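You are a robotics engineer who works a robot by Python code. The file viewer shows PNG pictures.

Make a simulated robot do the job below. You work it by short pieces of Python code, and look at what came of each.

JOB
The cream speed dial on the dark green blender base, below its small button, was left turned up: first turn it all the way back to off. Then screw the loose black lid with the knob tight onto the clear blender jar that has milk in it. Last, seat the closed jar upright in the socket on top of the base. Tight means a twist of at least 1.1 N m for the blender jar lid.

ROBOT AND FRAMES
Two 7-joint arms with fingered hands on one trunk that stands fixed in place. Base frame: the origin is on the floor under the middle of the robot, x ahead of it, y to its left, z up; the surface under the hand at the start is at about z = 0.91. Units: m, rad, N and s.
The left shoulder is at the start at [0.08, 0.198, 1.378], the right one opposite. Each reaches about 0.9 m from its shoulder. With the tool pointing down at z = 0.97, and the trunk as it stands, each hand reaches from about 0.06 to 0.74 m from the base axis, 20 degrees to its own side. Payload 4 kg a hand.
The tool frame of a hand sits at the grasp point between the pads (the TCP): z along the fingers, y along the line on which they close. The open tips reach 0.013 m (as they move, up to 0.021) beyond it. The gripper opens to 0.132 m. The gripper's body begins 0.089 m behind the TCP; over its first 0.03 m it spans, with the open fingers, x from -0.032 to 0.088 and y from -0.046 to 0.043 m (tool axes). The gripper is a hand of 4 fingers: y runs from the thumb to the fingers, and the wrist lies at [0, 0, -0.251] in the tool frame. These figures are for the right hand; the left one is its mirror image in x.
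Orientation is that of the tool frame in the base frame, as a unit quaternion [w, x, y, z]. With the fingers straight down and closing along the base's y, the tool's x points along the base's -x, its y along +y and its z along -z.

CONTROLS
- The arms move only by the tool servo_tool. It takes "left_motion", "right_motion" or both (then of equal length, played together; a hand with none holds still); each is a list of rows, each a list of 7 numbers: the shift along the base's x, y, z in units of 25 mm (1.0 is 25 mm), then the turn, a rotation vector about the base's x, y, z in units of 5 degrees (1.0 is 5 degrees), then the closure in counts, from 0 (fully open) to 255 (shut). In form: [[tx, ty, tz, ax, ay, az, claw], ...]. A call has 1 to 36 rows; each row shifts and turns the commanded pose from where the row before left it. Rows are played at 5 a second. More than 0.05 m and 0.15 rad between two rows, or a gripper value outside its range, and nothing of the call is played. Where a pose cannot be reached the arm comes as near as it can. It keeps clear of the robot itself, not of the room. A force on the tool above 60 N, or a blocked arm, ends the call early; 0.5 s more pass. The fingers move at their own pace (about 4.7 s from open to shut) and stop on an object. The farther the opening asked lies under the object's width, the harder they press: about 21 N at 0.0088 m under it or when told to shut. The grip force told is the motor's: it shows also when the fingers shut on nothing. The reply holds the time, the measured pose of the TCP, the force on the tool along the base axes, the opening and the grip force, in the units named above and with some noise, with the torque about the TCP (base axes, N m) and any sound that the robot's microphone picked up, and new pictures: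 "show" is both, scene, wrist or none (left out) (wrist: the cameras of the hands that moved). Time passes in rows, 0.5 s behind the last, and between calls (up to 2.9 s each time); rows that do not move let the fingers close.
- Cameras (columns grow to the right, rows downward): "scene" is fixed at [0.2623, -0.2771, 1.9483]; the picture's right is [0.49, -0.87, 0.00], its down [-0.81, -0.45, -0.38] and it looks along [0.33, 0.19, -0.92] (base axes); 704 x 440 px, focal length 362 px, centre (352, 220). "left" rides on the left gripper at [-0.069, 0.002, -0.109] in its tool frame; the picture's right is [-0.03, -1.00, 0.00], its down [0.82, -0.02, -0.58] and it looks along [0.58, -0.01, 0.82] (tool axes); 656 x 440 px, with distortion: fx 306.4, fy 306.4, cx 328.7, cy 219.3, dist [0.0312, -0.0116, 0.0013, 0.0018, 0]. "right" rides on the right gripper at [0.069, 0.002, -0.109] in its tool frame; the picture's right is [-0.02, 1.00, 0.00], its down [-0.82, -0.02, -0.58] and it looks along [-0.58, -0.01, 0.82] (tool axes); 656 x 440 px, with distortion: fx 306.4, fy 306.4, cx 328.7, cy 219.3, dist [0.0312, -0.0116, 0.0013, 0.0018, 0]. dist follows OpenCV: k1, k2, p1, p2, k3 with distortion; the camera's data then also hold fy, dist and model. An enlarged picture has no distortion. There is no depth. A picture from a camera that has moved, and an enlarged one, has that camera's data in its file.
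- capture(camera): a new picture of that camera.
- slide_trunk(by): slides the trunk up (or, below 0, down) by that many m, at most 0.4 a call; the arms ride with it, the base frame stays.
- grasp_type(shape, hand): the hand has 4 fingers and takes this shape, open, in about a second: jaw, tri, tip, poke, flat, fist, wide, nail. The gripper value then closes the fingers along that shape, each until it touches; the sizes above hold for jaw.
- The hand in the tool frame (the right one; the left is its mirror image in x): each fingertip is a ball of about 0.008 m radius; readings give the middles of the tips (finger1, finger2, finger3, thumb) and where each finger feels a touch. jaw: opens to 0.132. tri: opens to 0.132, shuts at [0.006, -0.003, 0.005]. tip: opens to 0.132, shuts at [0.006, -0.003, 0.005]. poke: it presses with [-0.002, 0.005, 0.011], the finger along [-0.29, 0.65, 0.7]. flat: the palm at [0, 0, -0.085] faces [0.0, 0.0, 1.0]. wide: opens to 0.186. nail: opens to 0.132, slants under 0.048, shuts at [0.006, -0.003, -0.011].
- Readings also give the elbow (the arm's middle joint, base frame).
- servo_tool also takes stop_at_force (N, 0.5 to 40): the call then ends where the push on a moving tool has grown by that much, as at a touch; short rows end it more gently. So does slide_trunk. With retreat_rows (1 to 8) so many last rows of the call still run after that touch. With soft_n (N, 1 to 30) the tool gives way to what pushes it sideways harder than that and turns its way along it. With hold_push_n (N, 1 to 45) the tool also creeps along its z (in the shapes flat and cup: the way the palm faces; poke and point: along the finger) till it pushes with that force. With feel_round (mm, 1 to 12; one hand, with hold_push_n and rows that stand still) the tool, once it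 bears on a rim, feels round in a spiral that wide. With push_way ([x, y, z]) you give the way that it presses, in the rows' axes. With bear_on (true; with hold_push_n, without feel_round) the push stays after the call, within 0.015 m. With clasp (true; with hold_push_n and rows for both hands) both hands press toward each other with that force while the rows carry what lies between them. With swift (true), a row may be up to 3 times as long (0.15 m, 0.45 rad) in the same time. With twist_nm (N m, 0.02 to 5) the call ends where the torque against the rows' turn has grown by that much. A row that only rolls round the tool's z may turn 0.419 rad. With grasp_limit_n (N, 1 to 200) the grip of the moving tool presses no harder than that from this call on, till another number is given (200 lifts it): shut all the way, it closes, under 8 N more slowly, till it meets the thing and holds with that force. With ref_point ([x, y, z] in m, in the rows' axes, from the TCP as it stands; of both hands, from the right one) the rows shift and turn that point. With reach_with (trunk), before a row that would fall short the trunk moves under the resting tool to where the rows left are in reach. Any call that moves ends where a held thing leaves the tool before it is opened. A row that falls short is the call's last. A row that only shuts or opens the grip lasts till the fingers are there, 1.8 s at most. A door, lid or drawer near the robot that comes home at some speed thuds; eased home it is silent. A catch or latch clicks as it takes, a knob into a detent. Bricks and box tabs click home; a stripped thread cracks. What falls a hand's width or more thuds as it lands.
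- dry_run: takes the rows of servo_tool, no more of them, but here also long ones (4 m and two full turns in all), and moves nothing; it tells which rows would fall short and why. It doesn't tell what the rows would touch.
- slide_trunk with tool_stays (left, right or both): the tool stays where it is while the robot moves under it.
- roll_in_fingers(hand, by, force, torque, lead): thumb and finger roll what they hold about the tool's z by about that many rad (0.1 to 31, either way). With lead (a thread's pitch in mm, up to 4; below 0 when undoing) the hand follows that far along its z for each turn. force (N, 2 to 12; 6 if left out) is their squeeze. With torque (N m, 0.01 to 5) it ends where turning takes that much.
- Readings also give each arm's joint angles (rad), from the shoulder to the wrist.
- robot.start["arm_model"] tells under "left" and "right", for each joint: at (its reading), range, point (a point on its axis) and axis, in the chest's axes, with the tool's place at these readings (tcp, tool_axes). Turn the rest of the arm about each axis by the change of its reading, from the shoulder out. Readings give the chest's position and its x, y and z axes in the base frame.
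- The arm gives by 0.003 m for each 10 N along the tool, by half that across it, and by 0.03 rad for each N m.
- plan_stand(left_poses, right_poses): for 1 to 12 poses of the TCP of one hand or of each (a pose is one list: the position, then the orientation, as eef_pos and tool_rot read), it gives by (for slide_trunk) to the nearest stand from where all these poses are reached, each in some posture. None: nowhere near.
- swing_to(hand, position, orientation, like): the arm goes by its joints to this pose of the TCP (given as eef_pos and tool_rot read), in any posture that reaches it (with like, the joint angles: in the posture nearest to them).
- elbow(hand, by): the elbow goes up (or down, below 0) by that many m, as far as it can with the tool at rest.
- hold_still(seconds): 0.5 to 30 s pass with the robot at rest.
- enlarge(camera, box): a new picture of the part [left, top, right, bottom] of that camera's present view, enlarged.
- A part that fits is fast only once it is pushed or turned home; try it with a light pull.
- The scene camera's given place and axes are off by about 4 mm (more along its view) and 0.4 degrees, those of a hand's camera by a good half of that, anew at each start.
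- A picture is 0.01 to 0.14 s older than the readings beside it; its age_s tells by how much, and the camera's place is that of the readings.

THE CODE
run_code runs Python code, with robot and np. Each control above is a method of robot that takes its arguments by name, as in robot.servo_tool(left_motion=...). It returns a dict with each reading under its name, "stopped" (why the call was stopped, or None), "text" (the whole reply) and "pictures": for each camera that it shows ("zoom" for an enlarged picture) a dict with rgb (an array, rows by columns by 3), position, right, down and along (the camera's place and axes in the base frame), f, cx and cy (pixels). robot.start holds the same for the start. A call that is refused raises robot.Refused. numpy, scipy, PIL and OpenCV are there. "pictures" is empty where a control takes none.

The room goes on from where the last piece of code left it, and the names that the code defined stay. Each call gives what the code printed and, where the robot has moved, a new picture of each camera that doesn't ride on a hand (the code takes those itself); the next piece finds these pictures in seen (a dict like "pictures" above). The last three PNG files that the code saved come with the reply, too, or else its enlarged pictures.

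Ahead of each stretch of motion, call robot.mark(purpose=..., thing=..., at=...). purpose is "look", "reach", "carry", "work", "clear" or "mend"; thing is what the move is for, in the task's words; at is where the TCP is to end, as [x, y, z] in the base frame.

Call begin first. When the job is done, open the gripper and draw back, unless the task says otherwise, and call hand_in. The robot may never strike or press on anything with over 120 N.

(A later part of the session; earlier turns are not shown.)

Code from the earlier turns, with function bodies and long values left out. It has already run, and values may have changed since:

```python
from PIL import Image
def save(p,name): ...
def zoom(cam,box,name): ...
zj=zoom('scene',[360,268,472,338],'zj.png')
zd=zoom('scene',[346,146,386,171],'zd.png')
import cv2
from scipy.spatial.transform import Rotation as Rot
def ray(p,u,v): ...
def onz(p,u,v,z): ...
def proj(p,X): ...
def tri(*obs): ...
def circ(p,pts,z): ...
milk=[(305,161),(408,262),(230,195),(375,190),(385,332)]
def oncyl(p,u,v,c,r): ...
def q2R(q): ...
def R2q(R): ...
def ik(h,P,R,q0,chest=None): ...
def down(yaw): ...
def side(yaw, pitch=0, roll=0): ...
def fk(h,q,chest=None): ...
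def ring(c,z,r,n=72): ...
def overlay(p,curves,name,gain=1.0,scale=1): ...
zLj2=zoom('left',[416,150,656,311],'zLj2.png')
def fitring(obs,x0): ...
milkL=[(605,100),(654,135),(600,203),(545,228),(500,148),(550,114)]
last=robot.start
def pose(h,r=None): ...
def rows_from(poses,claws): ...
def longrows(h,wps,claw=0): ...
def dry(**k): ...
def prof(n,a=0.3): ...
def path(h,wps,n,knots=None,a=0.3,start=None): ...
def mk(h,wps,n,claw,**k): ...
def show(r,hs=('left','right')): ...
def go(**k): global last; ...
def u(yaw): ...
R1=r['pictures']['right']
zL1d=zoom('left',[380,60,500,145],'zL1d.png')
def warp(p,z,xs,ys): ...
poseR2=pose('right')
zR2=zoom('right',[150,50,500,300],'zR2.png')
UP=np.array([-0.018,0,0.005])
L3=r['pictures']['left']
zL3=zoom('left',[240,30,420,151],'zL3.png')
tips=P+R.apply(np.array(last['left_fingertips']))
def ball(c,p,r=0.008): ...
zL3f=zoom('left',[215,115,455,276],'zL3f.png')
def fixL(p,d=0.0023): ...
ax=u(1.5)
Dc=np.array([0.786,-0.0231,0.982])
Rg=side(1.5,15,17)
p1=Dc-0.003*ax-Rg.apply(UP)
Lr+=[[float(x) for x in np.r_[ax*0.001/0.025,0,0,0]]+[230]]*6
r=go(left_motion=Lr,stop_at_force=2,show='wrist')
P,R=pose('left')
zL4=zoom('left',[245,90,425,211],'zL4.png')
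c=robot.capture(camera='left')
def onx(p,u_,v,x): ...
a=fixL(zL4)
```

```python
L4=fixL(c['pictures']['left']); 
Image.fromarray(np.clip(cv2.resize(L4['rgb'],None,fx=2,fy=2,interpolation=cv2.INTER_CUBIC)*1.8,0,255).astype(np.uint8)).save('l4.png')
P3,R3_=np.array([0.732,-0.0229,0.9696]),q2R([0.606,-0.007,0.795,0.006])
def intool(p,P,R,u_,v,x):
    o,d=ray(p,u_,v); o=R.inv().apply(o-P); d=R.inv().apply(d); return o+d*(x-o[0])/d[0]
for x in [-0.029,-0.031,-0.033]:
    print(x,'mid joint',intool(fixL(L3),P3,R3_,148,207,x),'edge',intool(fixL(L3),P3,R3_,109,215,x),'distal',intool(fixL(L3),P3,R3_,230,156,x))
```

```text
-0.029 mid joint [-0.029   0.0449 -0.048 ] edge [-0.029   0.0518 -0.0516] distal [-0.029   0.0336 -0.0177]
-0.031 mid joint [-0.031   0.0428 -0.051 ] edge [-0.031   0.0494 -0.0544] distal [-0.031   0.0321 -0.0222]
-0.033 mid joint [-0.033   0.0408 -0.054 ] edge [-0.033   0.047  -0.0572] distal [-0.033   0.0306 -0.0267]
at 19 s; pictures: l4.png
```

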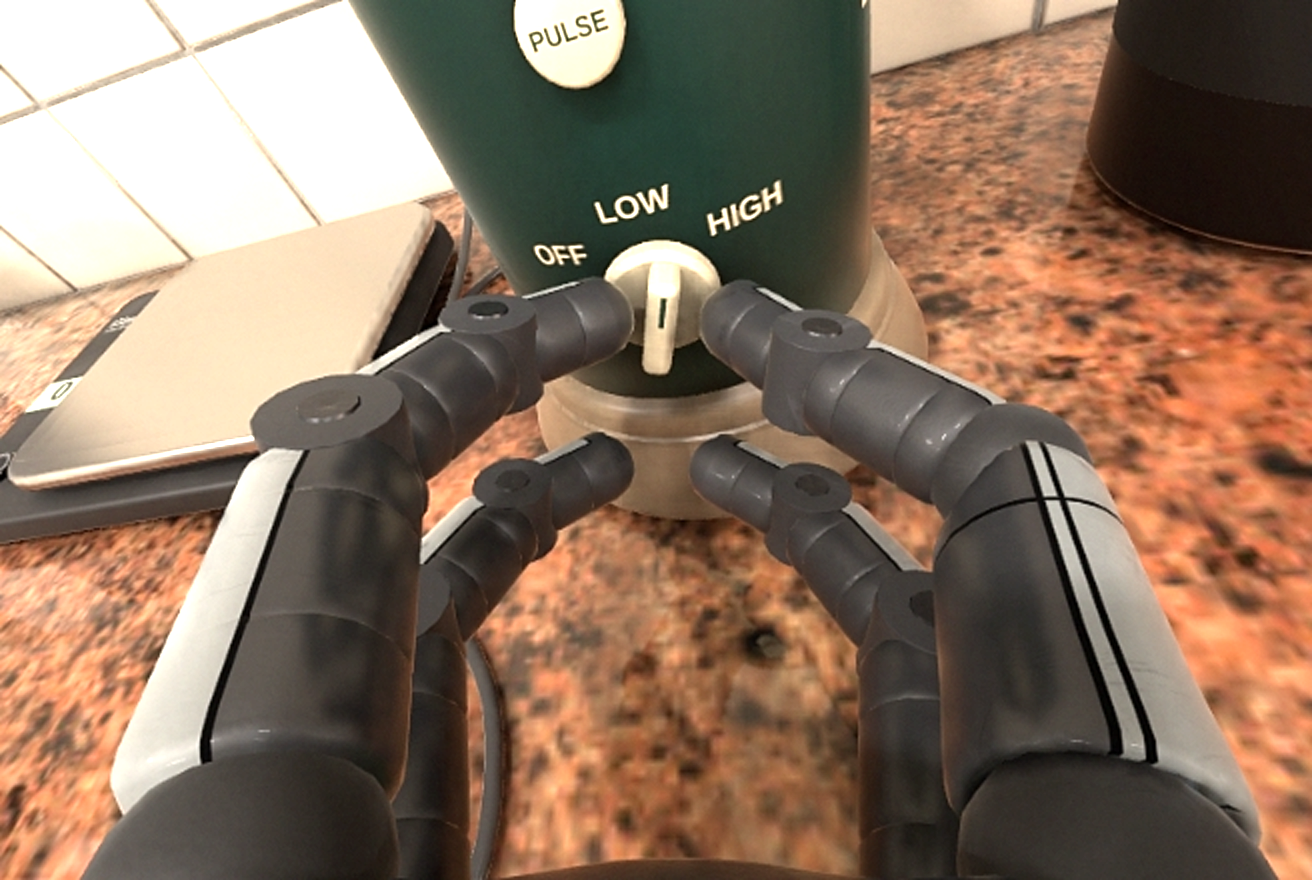

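```python
Dc=np.array([0.788,-0.0243,0.9822])
P,R=pose('left')
Rt=Rot.from_rotvec(-ax*np.radians(85))
robot.mark(purpose='work',thing='cream speed dial',at=(Dc+Rt.apply(P-Dc)).tolist())
r=go(left_motion=[[0,0,0,0,0,0,255]]*2,grasp_limit_n=15,show='wrist')
zL5=zoom('left',[245,90,425,211],'zL5.png')
tp=np.array(r['left_fingertips']); gap=tp[0,1]-tp[3,1]-0.016; print('upper gap',gap)
if 'left_touch' in r and np.linalg.norm(r['left_mean force'])<8:
    P,R=pose('left')
    rows=[[0,0,0]+[float(x) for x in -ax*s/5]+[255] for s in [2,4]+[5]*10+[4,4,3,3,3,3,2,2,2,2,2,2]]
    r=go(left_motion=rows,ref_point=(Dc-P).tolist(),twist_nm=0.2,show='wrist')
    P,R=pose('left'); print('roll',np.degrees((R*side(1.5,15).inv()).as_rotvec()),'pair',P+R.apply(UP))
    zL6=zoom('left',[245,90,425,211],'zL6.png')
zs=zoom('scene',[325,130,405,180],'zs.png')
```

```text
t 20.9 stopped: None
left pos [0.7786, -0.0227, 0.9689] rot [0.604, 0.076, 0.783, 0.128] F [-3.5, -0.5, 1.4] T [-0.04, -0.09, -0.02] w 0.0018 g 4.6
   q [-0.503, 0.525, 0.136, 0.742, 1.553, 0.7, -0.522] tips [[-0.019, 0.0126, 0.0065], [0.0185, 0.0062, 0.0042], [0.0179, -0.0057, 0.004], [-0.0185, -0.009, 0.0061]]
right pos [0.5637, -0.2151, 1.1219] rot [-0.001, 1.0, 0.017, -0.004] F [-0.4, 0.0, -0.8] T [-0.01, 0.01, 0.0] w 0.0919 g 21.1
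   q [0.037, 0.169, 1.648, 0.178, 2.039, 2.648, -2.744] tips [[0.0181, 0.0533, 0.0044], [-0.0179, 0.0515, 0.0053], [-0.0182, -0.0544, 0.0048], [0.0177, -0.0569, 0.0055]]
   left_mean force : [-2.06, -0.17, 0.46]
   left_touch : [[-0.0193, 0.0123, 0.0149], None, None, [-0.0217, -0.0105, 0.013]]
   right_mean force : [-0.02, 0.11, -0.41]
   right_touch : [[0.017, 0.0492, 0.0039], [-0.0157, 0.0489, 0.0039], [-0.0161, -0.0504, 0.0041], [0.017, -0.0531, 0.0022]]
   left joints allow a turn about the tool's z of : [2.967, -3.491]
chest [0.0108, -0.0008, 1.3754]
zL5.png {'position': [0.6898, -0.0501, 1.0599], 'right': [0.0413, -0.9629, -0.2666], 'down': [-0.7674, 0.1403, -0.6257], 'along': [0.6399, 0.2305, -0.7332], 'f': 1120.1, 'cx': 305.6, 'cy': 472.4, 'age_s': 0.094}
upper gap 0.005600000000000001
t 26.3 stopped: None
left pos [0.7805, -0.0381, 0.9808] rot [0.502, -0.361, 0.64, -0.456] F [-2.0, -2.1, 1.9] T [0.14, -0.04, -0.03] w 0.0015 g 15.0
   q [-0.38, 0.572, -0.201, 1.028, 0.972, 0.213, 1.761] tips [[-0.0174, 0.0087, 0.0048], [0.018, 0.0055, 0.0041], [0.0181, -0.0046, 0.0042], [-0.0179, -0.0081, 0.0047]]
right pos [0.564, -0.2154, 1.1217] rot [-0.001, 1.0, 0.016, -0.004] F [0.0, 0.3, -0.6] T [-0.04, -0.02, -0.01] w 0.0919 g 20.9
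   q [0.037, 0.168, 1.648, 0.178, 2.039, 2.648, -2.744] tips [[0.0181, 0.0533, 0.0044], [-0.0179, 0.0515, 0.0053], [-0.0182, -0.0544, 0.0048], [0.0177, -0.0569, 0.0055]]
   left_touch : [[-0.0172, 0.0037, 0.0042], None, None, [-0.0195, -0.005, 0.0061]]
   right_touch : [[0.0172, 0.0489, 0.0043], [-0.0157, 0.0479, 0.0043], [-0.0171, -0.0509, 0.004], [0.0175, -0.0532, 0.0024]]
   left joints allow a turn about the tool's z of : [4.887, -1.047]
   heard : click, click
chest [0.0113, -0.001, 1.3754]
roll [-71.1037  -1.9896  -0.2253] pair [ 0.7896 -0.0226  0.986 ]
zL6.png {'position': [0.6888, 0.0517, 1.0075], 'right': [0.0105, -0.3021, 0.9533], 'down': [-0.7525, -0.6301, -0.1914], 'along': [0.6585, -0.7153, -0.234], 'f': 1120.1, 'cx': 305.6, 'cy': 472.4, 'age_s': 0.078}
zs.png {'position': [0.2623, -0.2771, 1.9483], 'right': [0.4857, -0.8741, 0.0], 'down': [-0.808, -0.449, -0.3815], 'along': [0.3335, 0.1853, -0.9244], 'f': 3188.9, 'cx': 237.6, 'cy': 792.0, 'age_s': 0.076}
at 26 s; pictures: scene, zL5.png, zL6.png, zs.png
```

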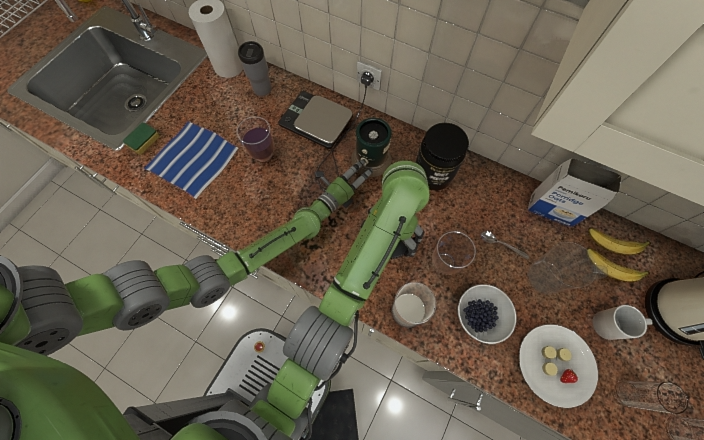

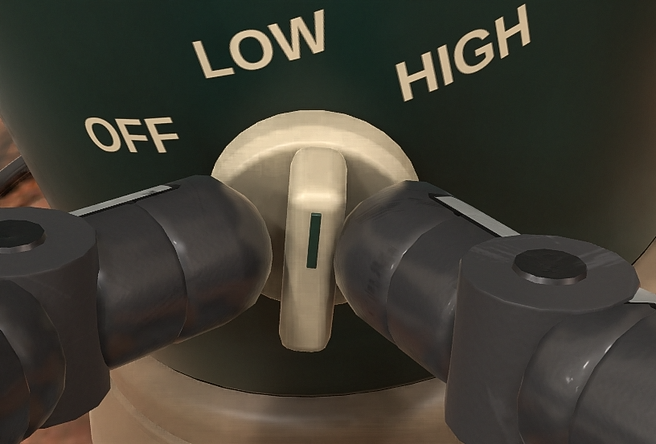

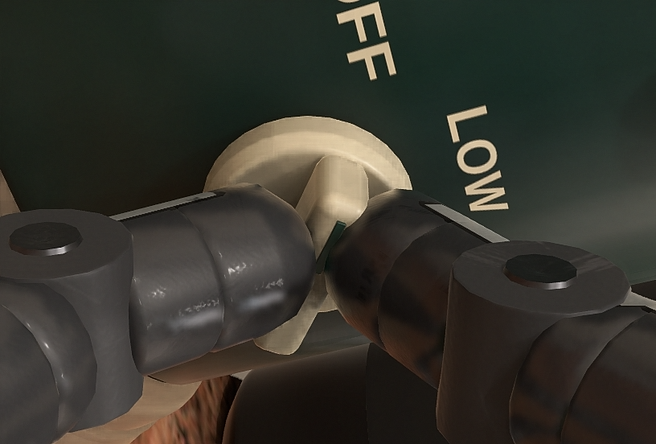

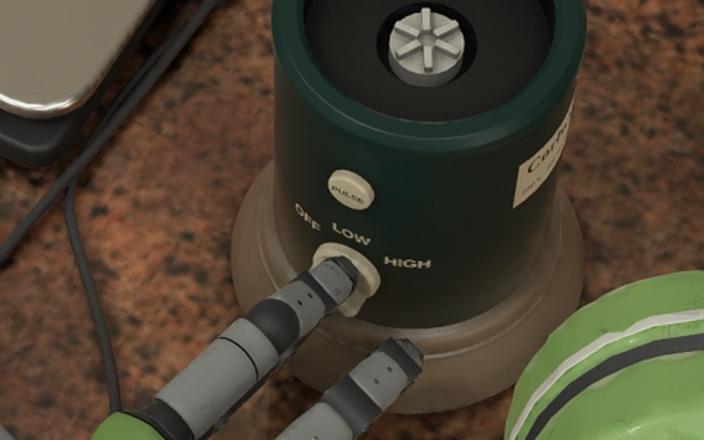

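```python
a=fixL(zL6)
e1,e2=onx(a,344,200,0.7862),onx(a,276,349,0.7862); d=e1-e2
print(e1,e2,'angle',np.degrees(np.arctan2(d[1],d[2])))
e1,e2=onx(a,342,222,0.7862),onx(a,319,270,0.7862); d=e1-e2
print(e1,e2,'angle',np.degrees(np.arctan2(d[1],d[2])))
b=fixL(zL3); Cb=(0.8545,-0.0215)
for nm,(uu,vv) in dict(OFFl=(172,127),OFFr=(257,137),LOWl=(298,81),LOWr=(408,83),HIl=(443,146),HIr=(545,130),LOWtop=(352,62),LOWbot=(352,100)).items():
    print(nm,oncyl(b,uu,vv,Cb,0.0535))
print('disc',onx(b,259,232,0.797),onx(b,435,235,0.797),onx(b,347,322,0.796))
zL6b=zoom('left',[295,115,385,195],'zL6b.png')
Image.fromarray(np.clip(r['pictures']['left']['rgb']*1.6,0,255).astype(np.uint8)).save('l6.png')
```

```text
[ 0.7862 -0.0138  0.9874] [ 0.7862 -0.0315  0.974 ] angle 52.75596622806541
[ 0.7862 -0.0164  0.9864] [ 0.7862 -0.0218  0.9823] angle 52.08155242547152
OFFl (array([0.8067, 0.0026, 0.9932]), np.float64(153.26379156793325))
OFFr (array([ 0.8023, -0.0098,  0.9943]), np.float64(167.3532936014747))
LOWl (array([ 0.8013, -0.0155,  1.0022]), np.float64(173.52581264390076))
LOWr (array([ 0.8017, -0.03  ,  1.0023]), np.float64(189.18155360083466))
HIl (array([ 0.8029, -0.0356,  0.9937]), np.float64(195.31504395623222))
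HIr (array([ 0.8096, -0.0505,  0.9934]), np.float64(212.87028735064774))
LOWtop (array([ 0.801 , -0.0225,  1.0049]), np.float64(181.08142842054394))
LOWbot (array([ 0.801 , -0.0227,  1.0002]), np.float64(181.29464546376508))
disc [ 0.797  -0.0102  0.9833] [ 0.797  -0.0353  0.9838] [ 0.796  -0.0233  0.97  ]
zL6b.png {'position': [0.6888, 0.0517, 1.0075], 'right': [0.0105, -0.3021, 0.9533], 'down': [-0.7525, -0.6301, -0.1914], 'along': [0.6585, -0.7153, -0.234], 'f': 1702.1, 'cx': 265.4, 'cy': 578.3, 'age_s': 0.078}
at 26 s; pictures: zL6b.png, l6.png
```

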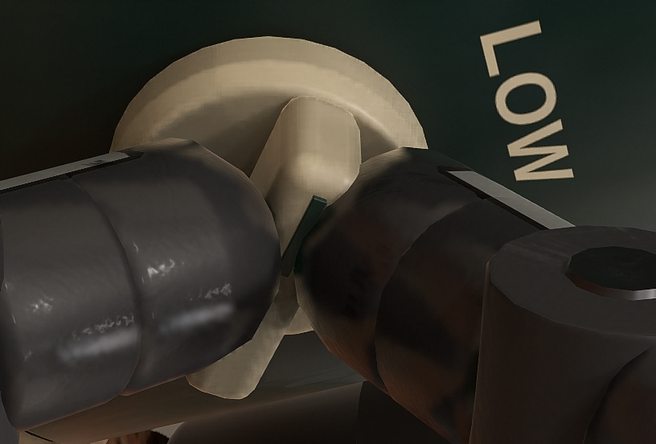

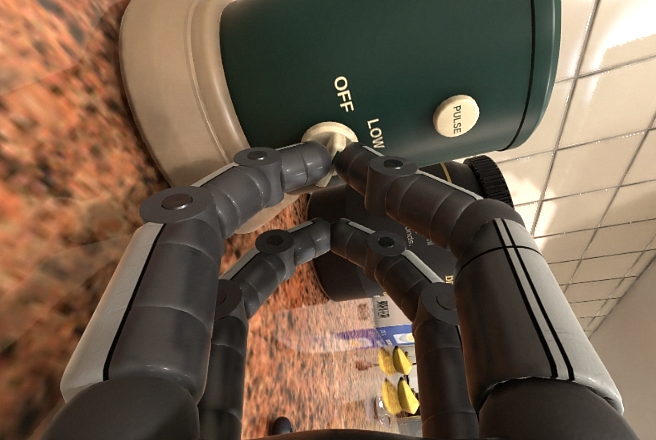

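```python
L6=fixL(r['pictures']['left'])
zL6t=fixL(zoom('left',[400,0,640,161],'zL6t.png'))
zh=zoom('scene',[290,150,402,220],'zh.png')
P,R=pose('left')
def line(a,b,n=20): return np.linspace(a,b,n)
T=lambda X: P+R.apply(X)
overlay(zh,[T(line([0,0,-0.089],[0.088,0,-0.089])),T(line([0,0,-0.109],[0.069,0,-0.109])),T(line([0,0,0],[0,0,-0.25],50)),T(line([0.088,0,-0.089],[0.088,0,-0.15]))],'o3.png',1.5,2)
zb2=zoom('scene',[338,108,410,153],'zb2.png')
```

```text
zL6t.png {'position': [0.6888, 0.0517, 1.0075], 'right': [0.0105, -0.3021, 0.9533], 'down': [-0.7525, -0.6301, -0.1914], 'along': [0.6585, -0.7153, -0.234], 'f': 853.2, 'cx': -192.6, 'cy': 603.5, 'age_s': 0.078}
zh.png {'position': [0.2623, -0.2771, 1.9483], 'right': [0.4857, -0.8741, 0.0], 'down': [-0.808, -0.449, -0.3815], 'along': [0.3335, 0.1853, -0.9244], 'f': 2277.8, 'cx': 389.7, 'cy': 440.0, 'age_s': 0.076}
zb2.png {'position': [0.2623, -0.2771, 1.9483], 'right': [0.4857, -0.8741, 0.0], 'down': [-0.808, -0.449, -0.3815], 'along': [0.3335, 0.1853, -0.9244], 'f': 3543.2, 'cx': 136.9, 'cy': 1095.1, 'age_s': 0.076}
at 26 s; pictures: zh.png, o3.png, zb2.png
```

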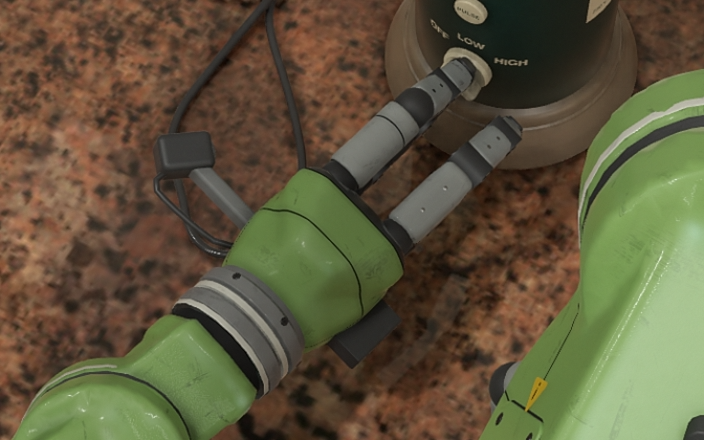

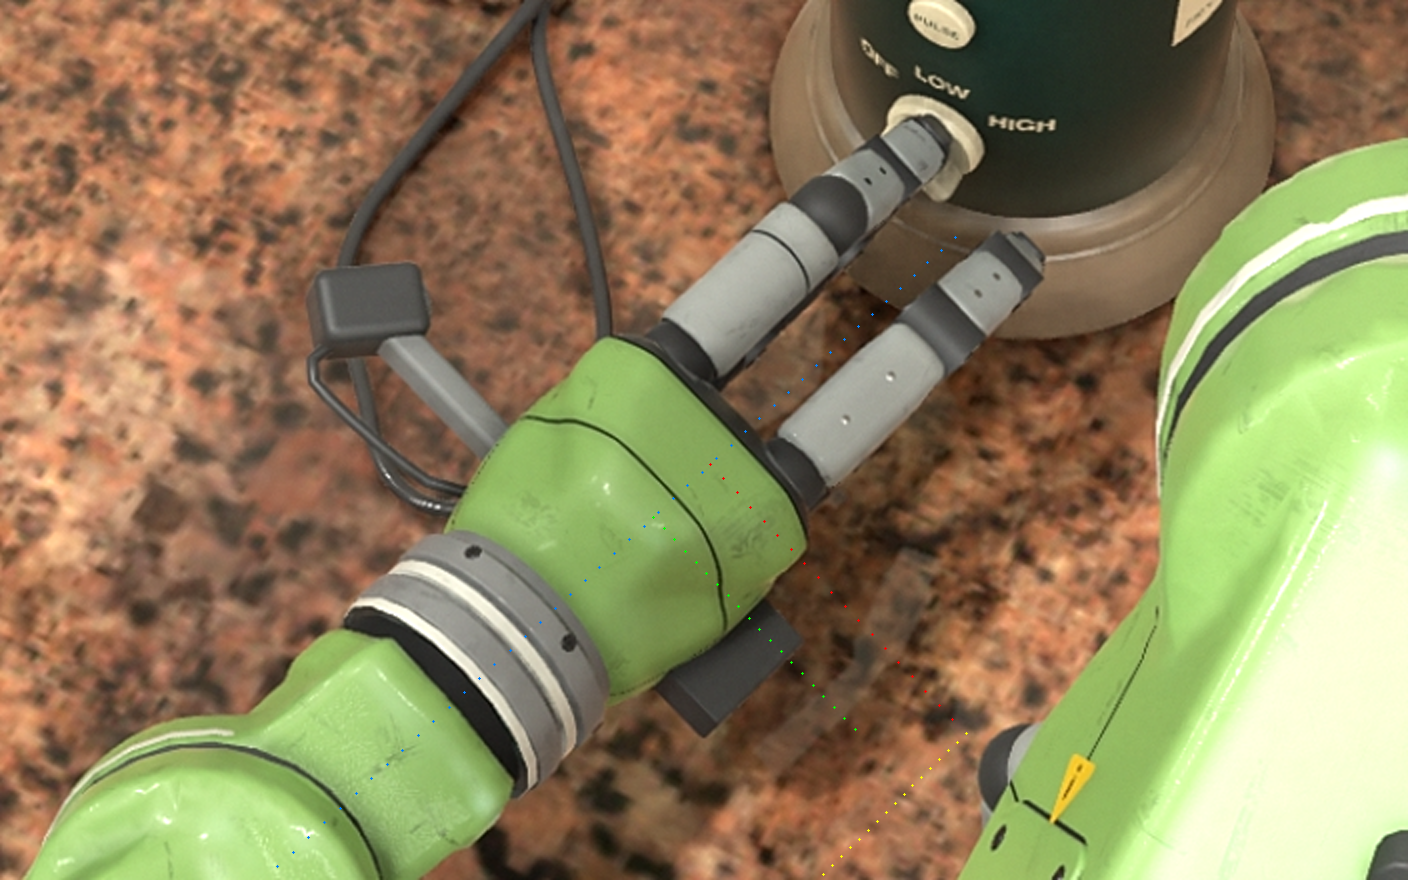

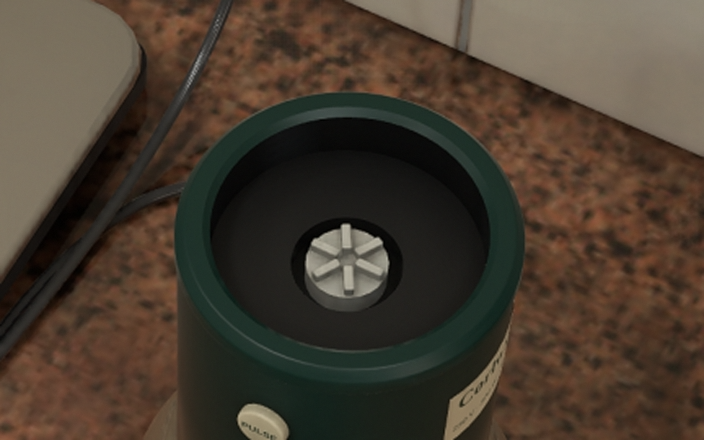

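```python
P,R=pose('left')
robot.mark(purpose='clear',thing='cream speed dial',at=[0.70,-0.036,0.997])
Lr=[[0,0,0,0,0,0,222]]
n=10
Lr+=mk('left',[(P-0.018*ax,R),([0.70,-0.036,0.997],side(-2,10,-35))],n,np.linspace(218,125,n),a=0.25,knots=[0,0.25,1])
r=go(left_motion=Lr,grasp_limit_n=200,show='wrist')
L7=fixL(r['pictures']['left']); Image.fromarray(np.clip(L7['rgb']*1.5,0,255).astype(np.uint8)).save('l7.png')
uu,vv=proj(L7,Dc)[0]; vv=max(vv,61)
zL7=fixL(zoom('left',[int(uu-90),int(vv-60),int(uu+90),int(vv+61)],'zL7.png'))
zs=zoom('scene',[325,130,405,180],'zs.png')
```

```text
left max step 0.011 m 0.103 rad
t 29.8 stopped: None
left pos [0.6993, -0.0333, 0.997] rot [0.609, -0.183, 0.734, -0.237] F [-0.2, 0.2, 0.2] T [-0.01, 0.0, 0.0] w 0.0664 g 0.0
   q [-0.503, 0.112, 0.227, 1.269, 1.888, 0.48, 0.075] tips [[-0.019, 0.0422, 0.0055], [0.0184, 0.0406, 0.0047], [0.0181, -0.0419, 0.0054], [-0.018, -0.0405, 0.0046]]
right pos [0.5643, -0.215, 1.1216] rot [-0.001, 1.0, 0.016, -0.004] F [0.3, -0.6, -0.1] T [0.01, -0.01, 0.01] w 0.0915 g 21.4
   q [0.037, 0.169, 1.648, 0.178, 2.039, 2.648, -2.744] tips [[0.0181, 0.0533, 0.0044], [-0.0179, 0.0515, 0.0053], [-0.0182, -0.0544, 0.0048], [0.0188, -0.0573, 0.005]]
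   right_touch : [[0.0164, 0.0489, 0.0036], [-0.0166, 0.0477, 0.0042], [-0.0169, -0.051, 0.0038], [0.0166, -0.0515, 0.0026]]
   left joints allow a turn about the tool's z of : [4.014, -2.967]
chest [0.012, -0.0005, 1.3755]
zL7.png {'position': [0.6045, 0.0202, 1.0675], 'right': [-0.0145, -0.806, 0.5917], 'down': [-0.7237, -0.4, -0.5624], 'along': [0.69, -0.4364, -0.5776], 'f': 1119.5, 'cx': 414.4, 'cy': 606.5, 'age_s': 0.09}
zs.png {'position': [0.2623, -0.2771, 1.9483], 'right': [0.4857, -0.8741, 0.0], 'down': [-0.808, -0.449, -0.3815], 'along': [0.3335, 0.1853, -0.9244], 'f': 3188.9, 'cx': 237.6, 'cy': 792.0, 'age_s': 0.087}
at 30 s; pictures: scene, l7.png, zL7.png, zs.png
```

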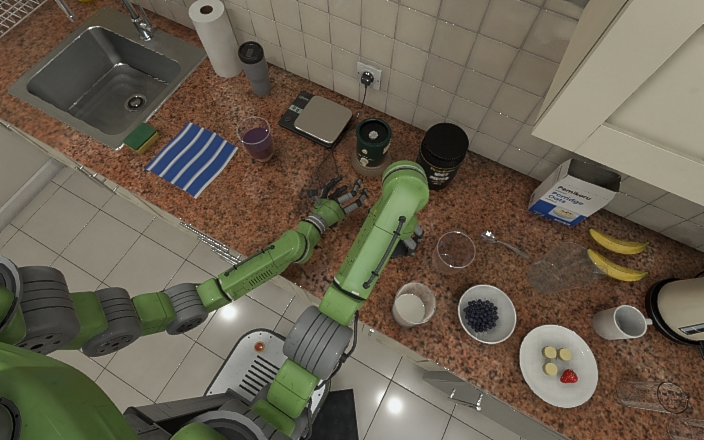

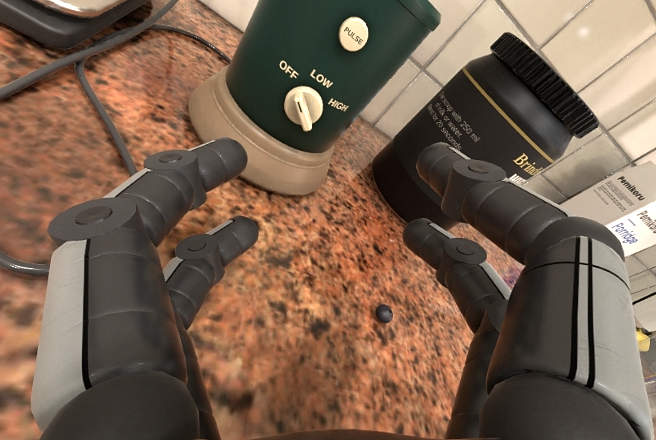

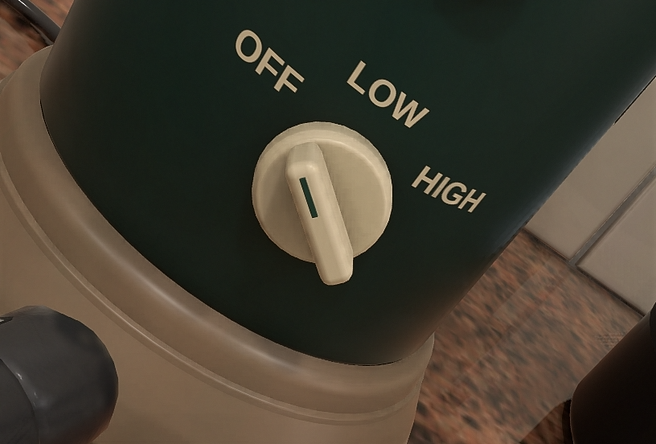

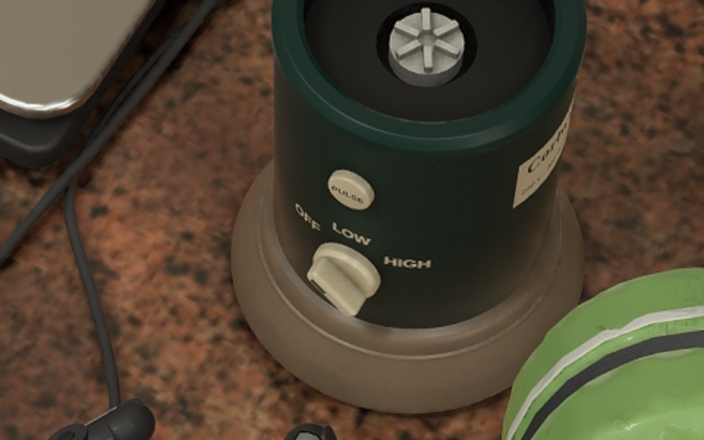

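```python
e1,e2=onx(zL7,303,178,0.7862),onx(zL7,315,217,0.7862); d=e1-e2; print('dial angle',np.degrees(np.arctan2(d[1],d[2])))
zL7b=fixL(zoom('left',[170,0,470,201],'zL7b.png'))
ZG=1.008
Jp=np.array([0.465,-0.339,ZG])
robot.mark(purpose='reach',thing='clear blender jar with milk',at=Jp.tolist())
n=20
Lr=mk('left',[([0.56,-0.075,1.003],side(-19,5,-14)),([0.45,-0.18,1.007],side(-40,1,-2)),(Jp-0.078*u(-52),side(-52))],n,np.maximum(0,np.linspace(114,-90,n)))
dry(left_motion=Lr)
r=go(left_motion=Lr,show='wrist')
L8=fixL(r['pictures']['left'])
overlay(L8,[ring(Jp,1.0736,0.0488),ring(Jp,0.967,0.041),ring(Jp,0.935,0.0436),ring(Jp,0.9105,0.040)],'l8.png',1.4,2)
zj8=zoom('scene',[345,255,465,330],'zj8.png')
```

```text
dial angle 48.95908111375133
zL7b.png {'position': [0.6045, 0.0202, 1.0675], 'right': [-0.0145, -0.806, 0.5917], 'down': [-0.7237, -0.4, -0.5624], 'along': [0.69, -0.4364, -0.5776], 'f': 674.5, 'cx': 347.5, 'cy': 480.9, 'age_s': 0.09}
left max step 0.027 m 0.078 rad
every row is in reach
left fingertips at the last pose, as now bent (base frame): [[0.454, -0.257, 1.025], [0.452, -0.257, 0.989], [0.387, -0.308, 0.989], [0.388, -0.307, 1.025]]
--
t 34.3 stopped: None
left pos [0.417, -0.2796, 1.0063] rot [0.635, 0.307, 0.637, -0.31] F [-0.6, -0.1, -0.4] T [-0.03, -0.01, -0.01] w 0.1317 g 0.1
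   q [-1.016, -0.136, 0.188, 1.522, 1.527, 0.127, -0.023] tips [[-0.0188, 0.074, 0.0049], [0.0176, 0.0747, 0.0055], [0.0185, -0.0737, 0.0049], [-0.0173, -0.0736, 0.005]]
right pos [0.5642, -0.2151, 1.1216] rot [-0.001, 1.0, 0.016, -0.004] F [0.2, -1.4, -0.6] T [-0.03, -0.02, 0.0] w 0.0916 g 21.1
   q [0.037, 0.171, 1.644, 0.178, 2.039, 2.648, -2.742] tips [[0.0181, 0.0533, 0.0044], [-0.0179, 0.0515, 0.0053], [-0.0182, -0.0544, 0.0048], [0.0177, -0.057, 0.0047]]
   right_touch : [[0.0169, 0.0485, 0.0043], [-0.0165, 0.049, 0.004], [-0.0168, -0.0507, 0.0043], [0.0163, -0.0522, 0.0021]]
   left joints allow a turn about the tool's z of : [4.189, -3.142]
chest [0.0107, -0.0006, 1.3758]
zj8.png {'position': [0.2623, -0.2771, 1.9483], 'right': [0.4857, -0.8741, 0.0], 'down': [-0.808, -0.449, -0.3815], 'along': [0.3335, 0.1853, -0.9244], 'f': 2125.9, 'cx': 41.1, 'cy': -205.3, 'age_s': 0.102}
at 34 s; pictures: scene, zL7b.png, l8.png, zj8.png
```

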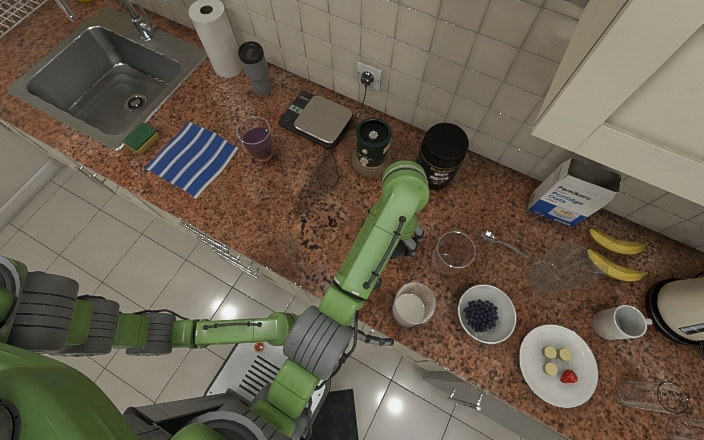

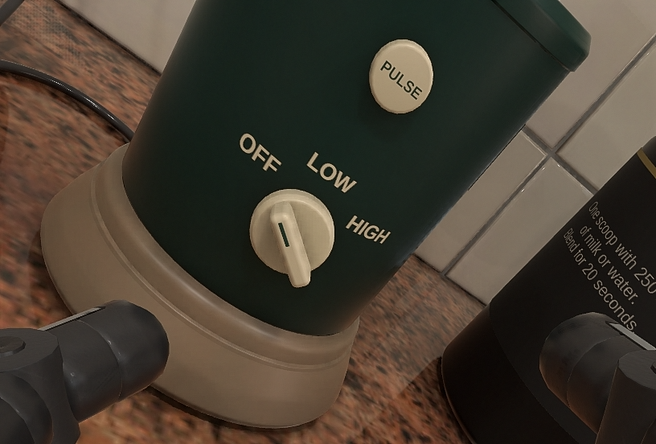

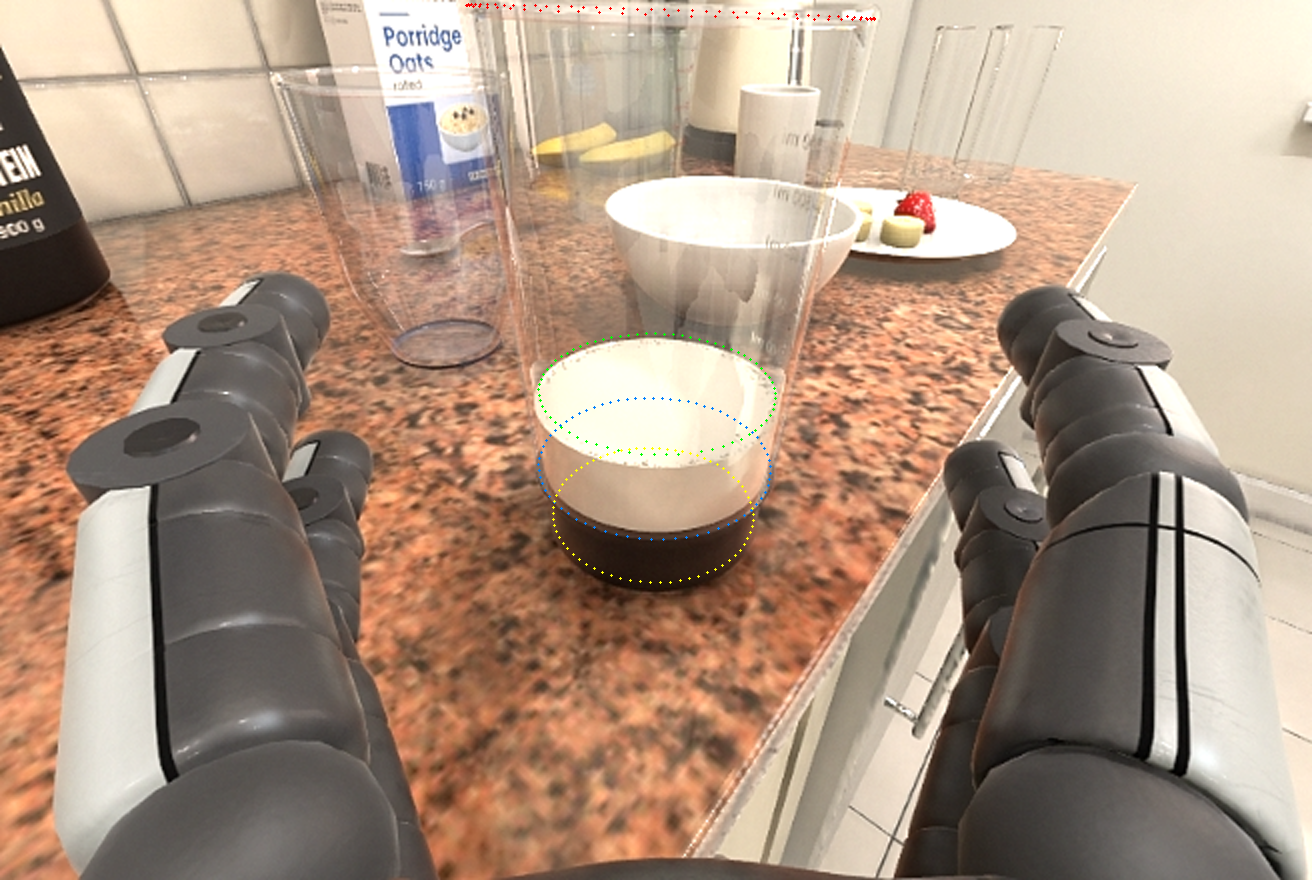

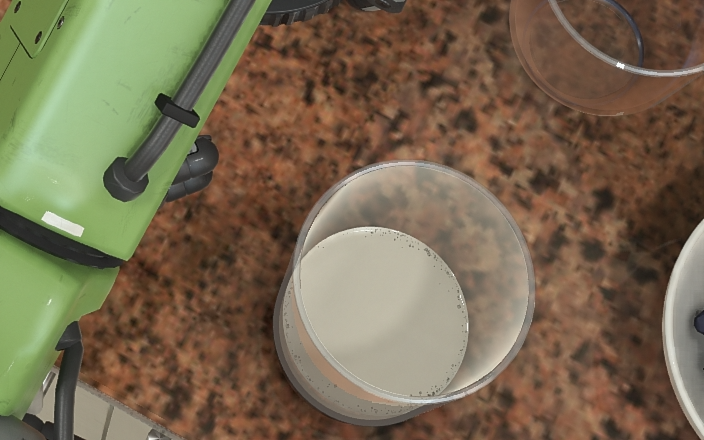

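```python
e1,e2=onx(zL7,297,163,0.7862),onx(zL7,338,283,0.7862); d=e1-e2; print('dial angle (bar ends)',np.degrees(np.arctan2(d[1],d[2])))
zL8=fixL(zoom('left',[225,155,435,305],'zL8.png'))
zL8t=fixL(zoom('left',[215,0,455,100],'zL8t.png'))
milk8=[(537/2,398/2),(657/2,338/2),(777/2,402/2),(655/2,467/2)]
print('milk',fitring([(zj,milk),(L8,milk8)],[0.467,-0.339,0.96,0.042]),fitring([(fixL(zLj2),milkL),(L8,milk8)],[0.467,-0.339,0.96,0.042]))
```

```text
dial angle (bar ends) 50.698965726612585
zL8.png {'position': [0.3504, -0.1917, 1.0756], 'right': [-0.7864, -0.6171, 0.0296], 'down': [-0.3751, 0.4389, -0.8165], 'along': [0.4908, -0.6532, -0.5766], 'f': 908.7, 'cx': 324.6, 'cy': 190.4, 'age_s': 0.104}
zL8t.png {'position': [0.3504, -0.1917, 1.0756], 'right': [-0.7864, -0.6171, 0.0296], 'down': [-0.3751, 0.4389, -0.8165], 'along': [0.4908, -0.6532, -0.5766], 'f': 843.8, 'cx': 311.7, 'cy': 605.8, 'age_s': 0.104}
milk (array([ 0.4651, -0.3384,  0.9641,  0.0424]), np.float64(0.0012434822270697208)) (array([ 0.4645, -0.339 ,  0.9644,  0.0413]), np.float64(0.0015505218447397046))
at 34 s; pictures: zL8.png, zL8t.png
```

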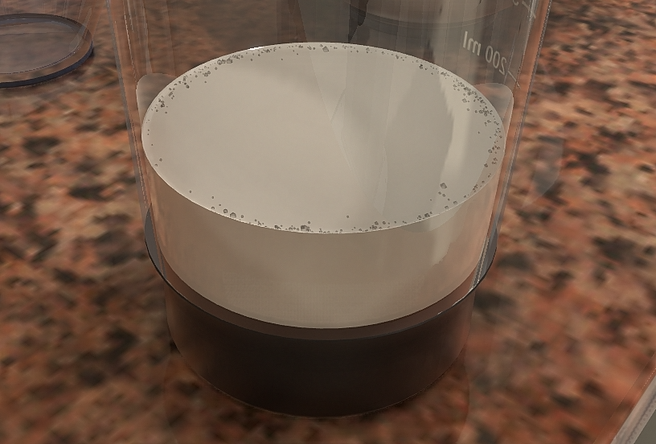

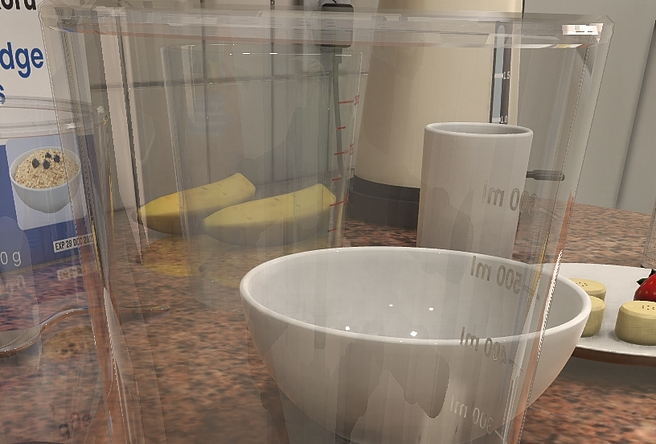

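```python
Jp=np.array([0.465,-0.3387,ZG])
n=9
Lr=mk('left',[(Jp-0.001*u(-52),side(-52))],n,[0,0,0,0,5,12,20,28,36])
r=go(left_motion=Lr)
P,R=pose('left'); off=R.inv().apply(Jp-P); print('jar in tool',off,'rot err',np.degrees((R*side(-52).inv()).as_rotvec()))
if abs(off[1])<0.005:
    r=go(left_motion=[[0,0,0,0,0,0,255]]*2,show='wrist')
    L9=fixL(r['pictures']['left']); pose9=pose('left')
    overlay(L9,[ring(Jp,1.0736,0.0488),ring(Jp,0.9642,0.0418),ring(Jp,0.935,0.0436),ring(Jp,0.9105,0.040)],'l9.png',1.4,2)
    zj9=zoom('scene',[345,255,465,330],'zj9.png')
```

```text
left max step 0.011 m 0.001 rad
t 36.6 stopped: None
left pos [0.4652, -0.3352, 1.0077] rot [0.636, 0.31, 0.636, -0.31] F [0.1, -0.5, 0.2] T [-0.03, 0.03, 0.0] w 0.1132 g 0.1
   q [-0.984, 0.236, -0.106, 1.429, 1.302, 0.089, 0.218] tips [[-0.0176, 0.0603, 0.0059], [0.0177, 0.0623, 0.0067], [0.0174, -0.0607, 0.0073], [-0.018, -0.0615, 0.0053]]
right pos [0.5642, -0.2153, 1.1216] rot [-0.001, 1.0, 0.016, -0.004] F [0.2, -0.8, 0.0] T [-0.03, 0.02, 0.01] w 0.0916 g 21.4
   q [0.037, 0.169, 1.646, 0.178, 2.039, 2.648, -2.742] tips [[0.0181, 0.0533, 0.0044], [-0.0179, 0.0515, 0.0053], [-0.0182, -0.0544, 0.0048], [0.0177, -0.057, 0.0047]]
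   right_touch : [[0.0179, 0.0486, 0.0038], [-0.0162, 0.0489, 0.0048], [-0.0166, -0.0507, 0.0041], [0.0168, -0.0521, 0.0025]]
   left joints allow a turn about the tool's z of : [4.189, -2.618]
chest [0.011, -0.0009, 1.3758]
jar in tool [-0.0003 -0.0023  0.0026] rot err [-0.     -0.      0.0288]
t 40.1 stopped: None
left pos [0.4651, -0.3354, 1.0076] rot [0.635, 0.311, 0.635, -0.31] F [0.6, -0.8, -0.2] T [-0.03, -0.04, 0.01] w 0.0822 g 21.1
   q [-0.984, 0.236, -0.108, 1.429, 1.299, 0.089, 0.22] tips [[-0.0186, 0.0484, 0.005], [0.0179, 0.0455, 0.0053], [0.0182, -0.0514, 0.0051], [-0.0181, -0.0533, 0.0047]]
right pos [0.5661, -0.2167, 1.1205] rot [-0.001, 1.0, 0.016, -0.004] F [0.4, 0.0, -0.3] T [0.0, -0.03, 0.01] w 0.0916 g 20.9
   q [0.037, 0.169, 1.646, 0.178, 2.039, 2.648, -2.744] tips [[0.0181, 0.0533, 0.0044], [-0.0179, 0.0515, 0.0053], [-0.0182, -0.0544, 0.0048], [0.0177, -0.057, 0.0047]]
   left_mean force : [-0.07, -0.52, -0.09]
   left_touch : [[-0.0191, 0.044, 0.0036], [0.018, 0.0414, 0.0038], [0.0179, -0.0466, 0.0044], [-0.019, -0.0492, 0.0001]]
   right_mean force : [0.04, -0.09, -0.44]
   right_touch : [[0.0171, 0.0487, 0.0049], [-0.0153, 0.0477, 0.0037], [-0.0171, -0.0508, 0.0037], [0.0174, -0.0522, 0.0021]]
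   left joints allow a turn about the tool's z of : [4.189, -2.793]
chest [0.0116, -0.002, 1.375]
zj9.png {'position': [0.2623, -0.2771, 1.9483], 'right': [0.4857, -0.8741, 0.0], 'down': [-0.808, -0.449, -0.3815], 'along': [0.3335, 0.1853, -0.9244], 'f': 2125.9, 'cx': 41.1, 'cy': -205.3, 'age_s': 0.104}
at 40 s; pictures: scene, l9.png, zj9.png
```

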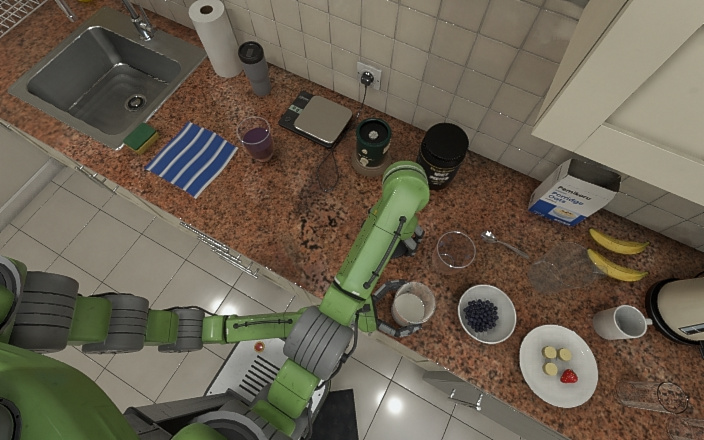

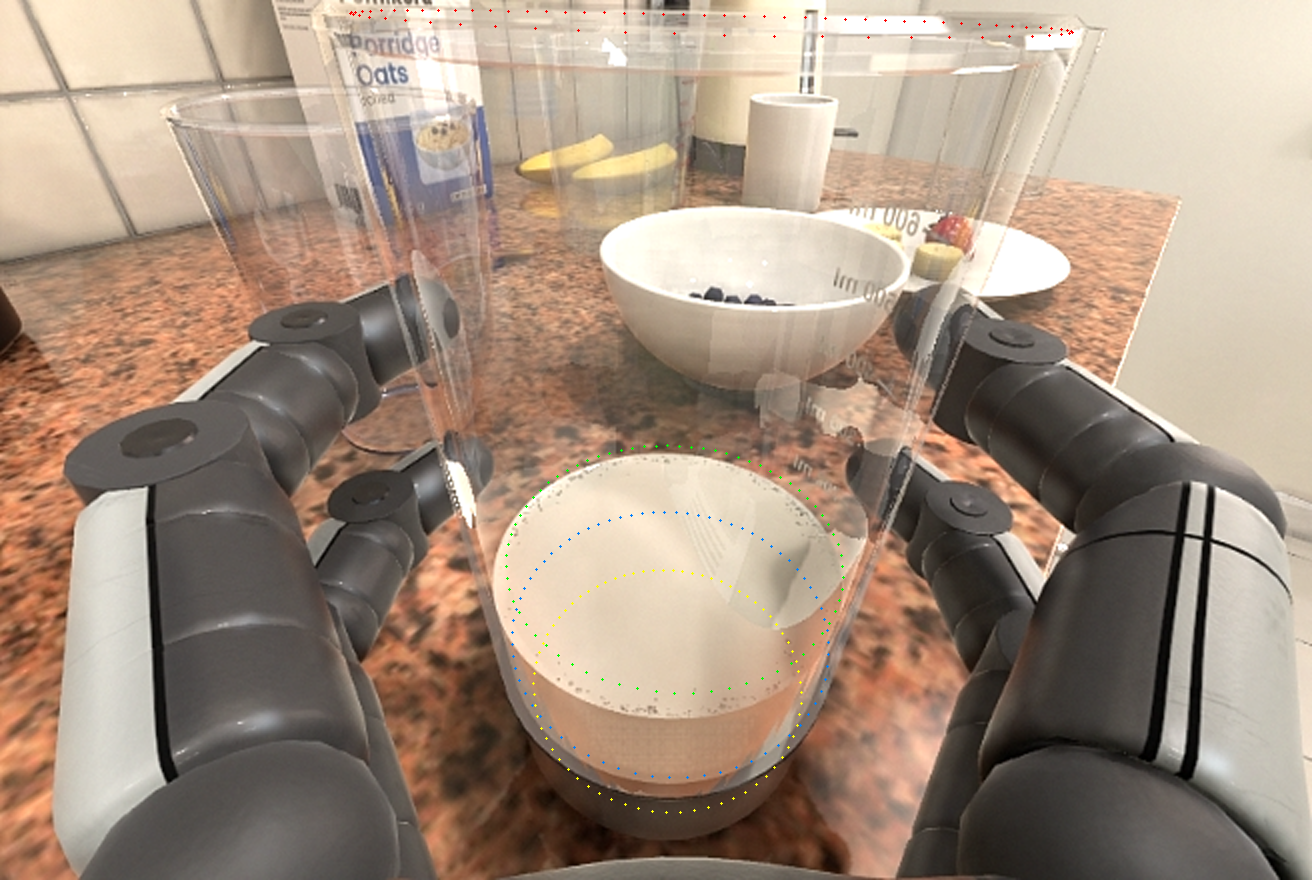

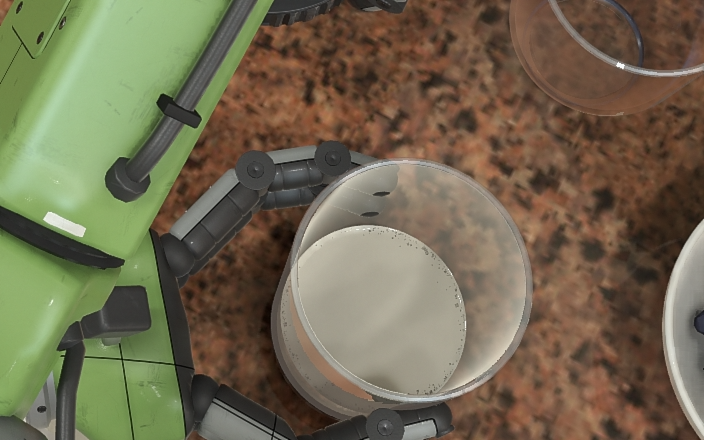

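```python
zL9=fixL(zoom('left',[180,215,495,427],'zL9.png'))
milk9=[(494/2,580/2),(665/2,453/2),(843/2,585/2),(668/2,718/2),(540/2,672/2)]
foot9=[(662/2,838/2),(580/2,812/2),(745/2,812/2)]
P,R=pose9
for z in [0.962,0.9642,0.967]:
    c_=circ(L9,milk9,z); print('milk',c_,R.inv().apply(c_[:3]-P))
milk8z=[(142,135),(320,43),(504,135),(322,233),(180,76),(460,72),(200,205),(450,203)]
for z in [0.962,0.9642,0.967]: print('milk8',circ(zL8,milk8z,z))
print('milk 8+9',fitring([(zL8,milk8z),(L9,milk9)],[0.465,-0.339,0.964,0.042]))
print('foot8',circ(zL8,[(170,338),(230,397),(318,417),(410,394),(465,343)],0.9105))
print('foot9',circ(L9,foot9,0.9105))
Pr,Rr_=poseR2
tipsR=Pr+Rr_.apply(np.array([[0.0181, 0.0533, 0.0044], [-0.0179, 0.0515, 0.0053], [-0.0182, -0.0544, 0.0048], [0.0182, -0.0570, 0.0051]]))
lc=Pr+Rr_.apply([0.003,-0.0017,0])
overlay(zR2,[ring(lc,0.9275,0.052),ring(lc,0.951,0.0155)]+[ball(t,zR2) for t in tipsR],'o4.png',2,2)
overlay(R1,[ball(t,R1) for t in np.array([0.5693,-0.0496,0.9862])+q2R([0.0,0.719,-0.695,0.0]).apply(np.array([[0.018,0.074,0.005],[-0.018,0.074,0.005],[-0.018,-0.074,0.005],[0.018,-0.074,0.005]]))],'o5.png',1.6,2)
```

```text
zL9.png {'position': [0.3994, -0.2472, 1.0759], 'right': [-0.7889, -0.614, 0.0233], 'down': [-0.3699, 0.4442, -0.816], 'along': [0.4907, -0.6523, -0.5776], 'f': 643.0, 'cx': 310.8, 'cy': 11.6, 'age_s': 0.107}
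milk [ 0.4645 -0.3359  0.962   0.0431  0.0001] [ 0.0456 -0.0008  0.0001]
milk [ 0.4633 -0.3341  0.9642  0.0423  0.0001] [ 0.0434 -0.0007 -0.0021]
milk [ 0.4617 -0.3319  0.967   0.0412  0.0001] [ 0.0406 -0.0006 -0.0048]
milk8 [ 0.4668 -0.3419  0.962   0.0436  0.0009]
milk8 [ 0.4646 -0.339   0.9642  0.0428  0.0009]
milk8 [ 0.4617 -0.3352  0.967   0.0417  0.0009]
milk 8+9 (array([ 0.4589, -0.3296,  0.9707,  0.0401]), np.float64(0.0015415504232406778))
foot8 [ 0.4632 -0.3364  0.9105  0.0409  0.0003]
foot9 [ 0.4627 -0.3324  0.9105  0.0395  0.    ]
at 40 s; pictures: zL9.png, o4.png, o5.png
```

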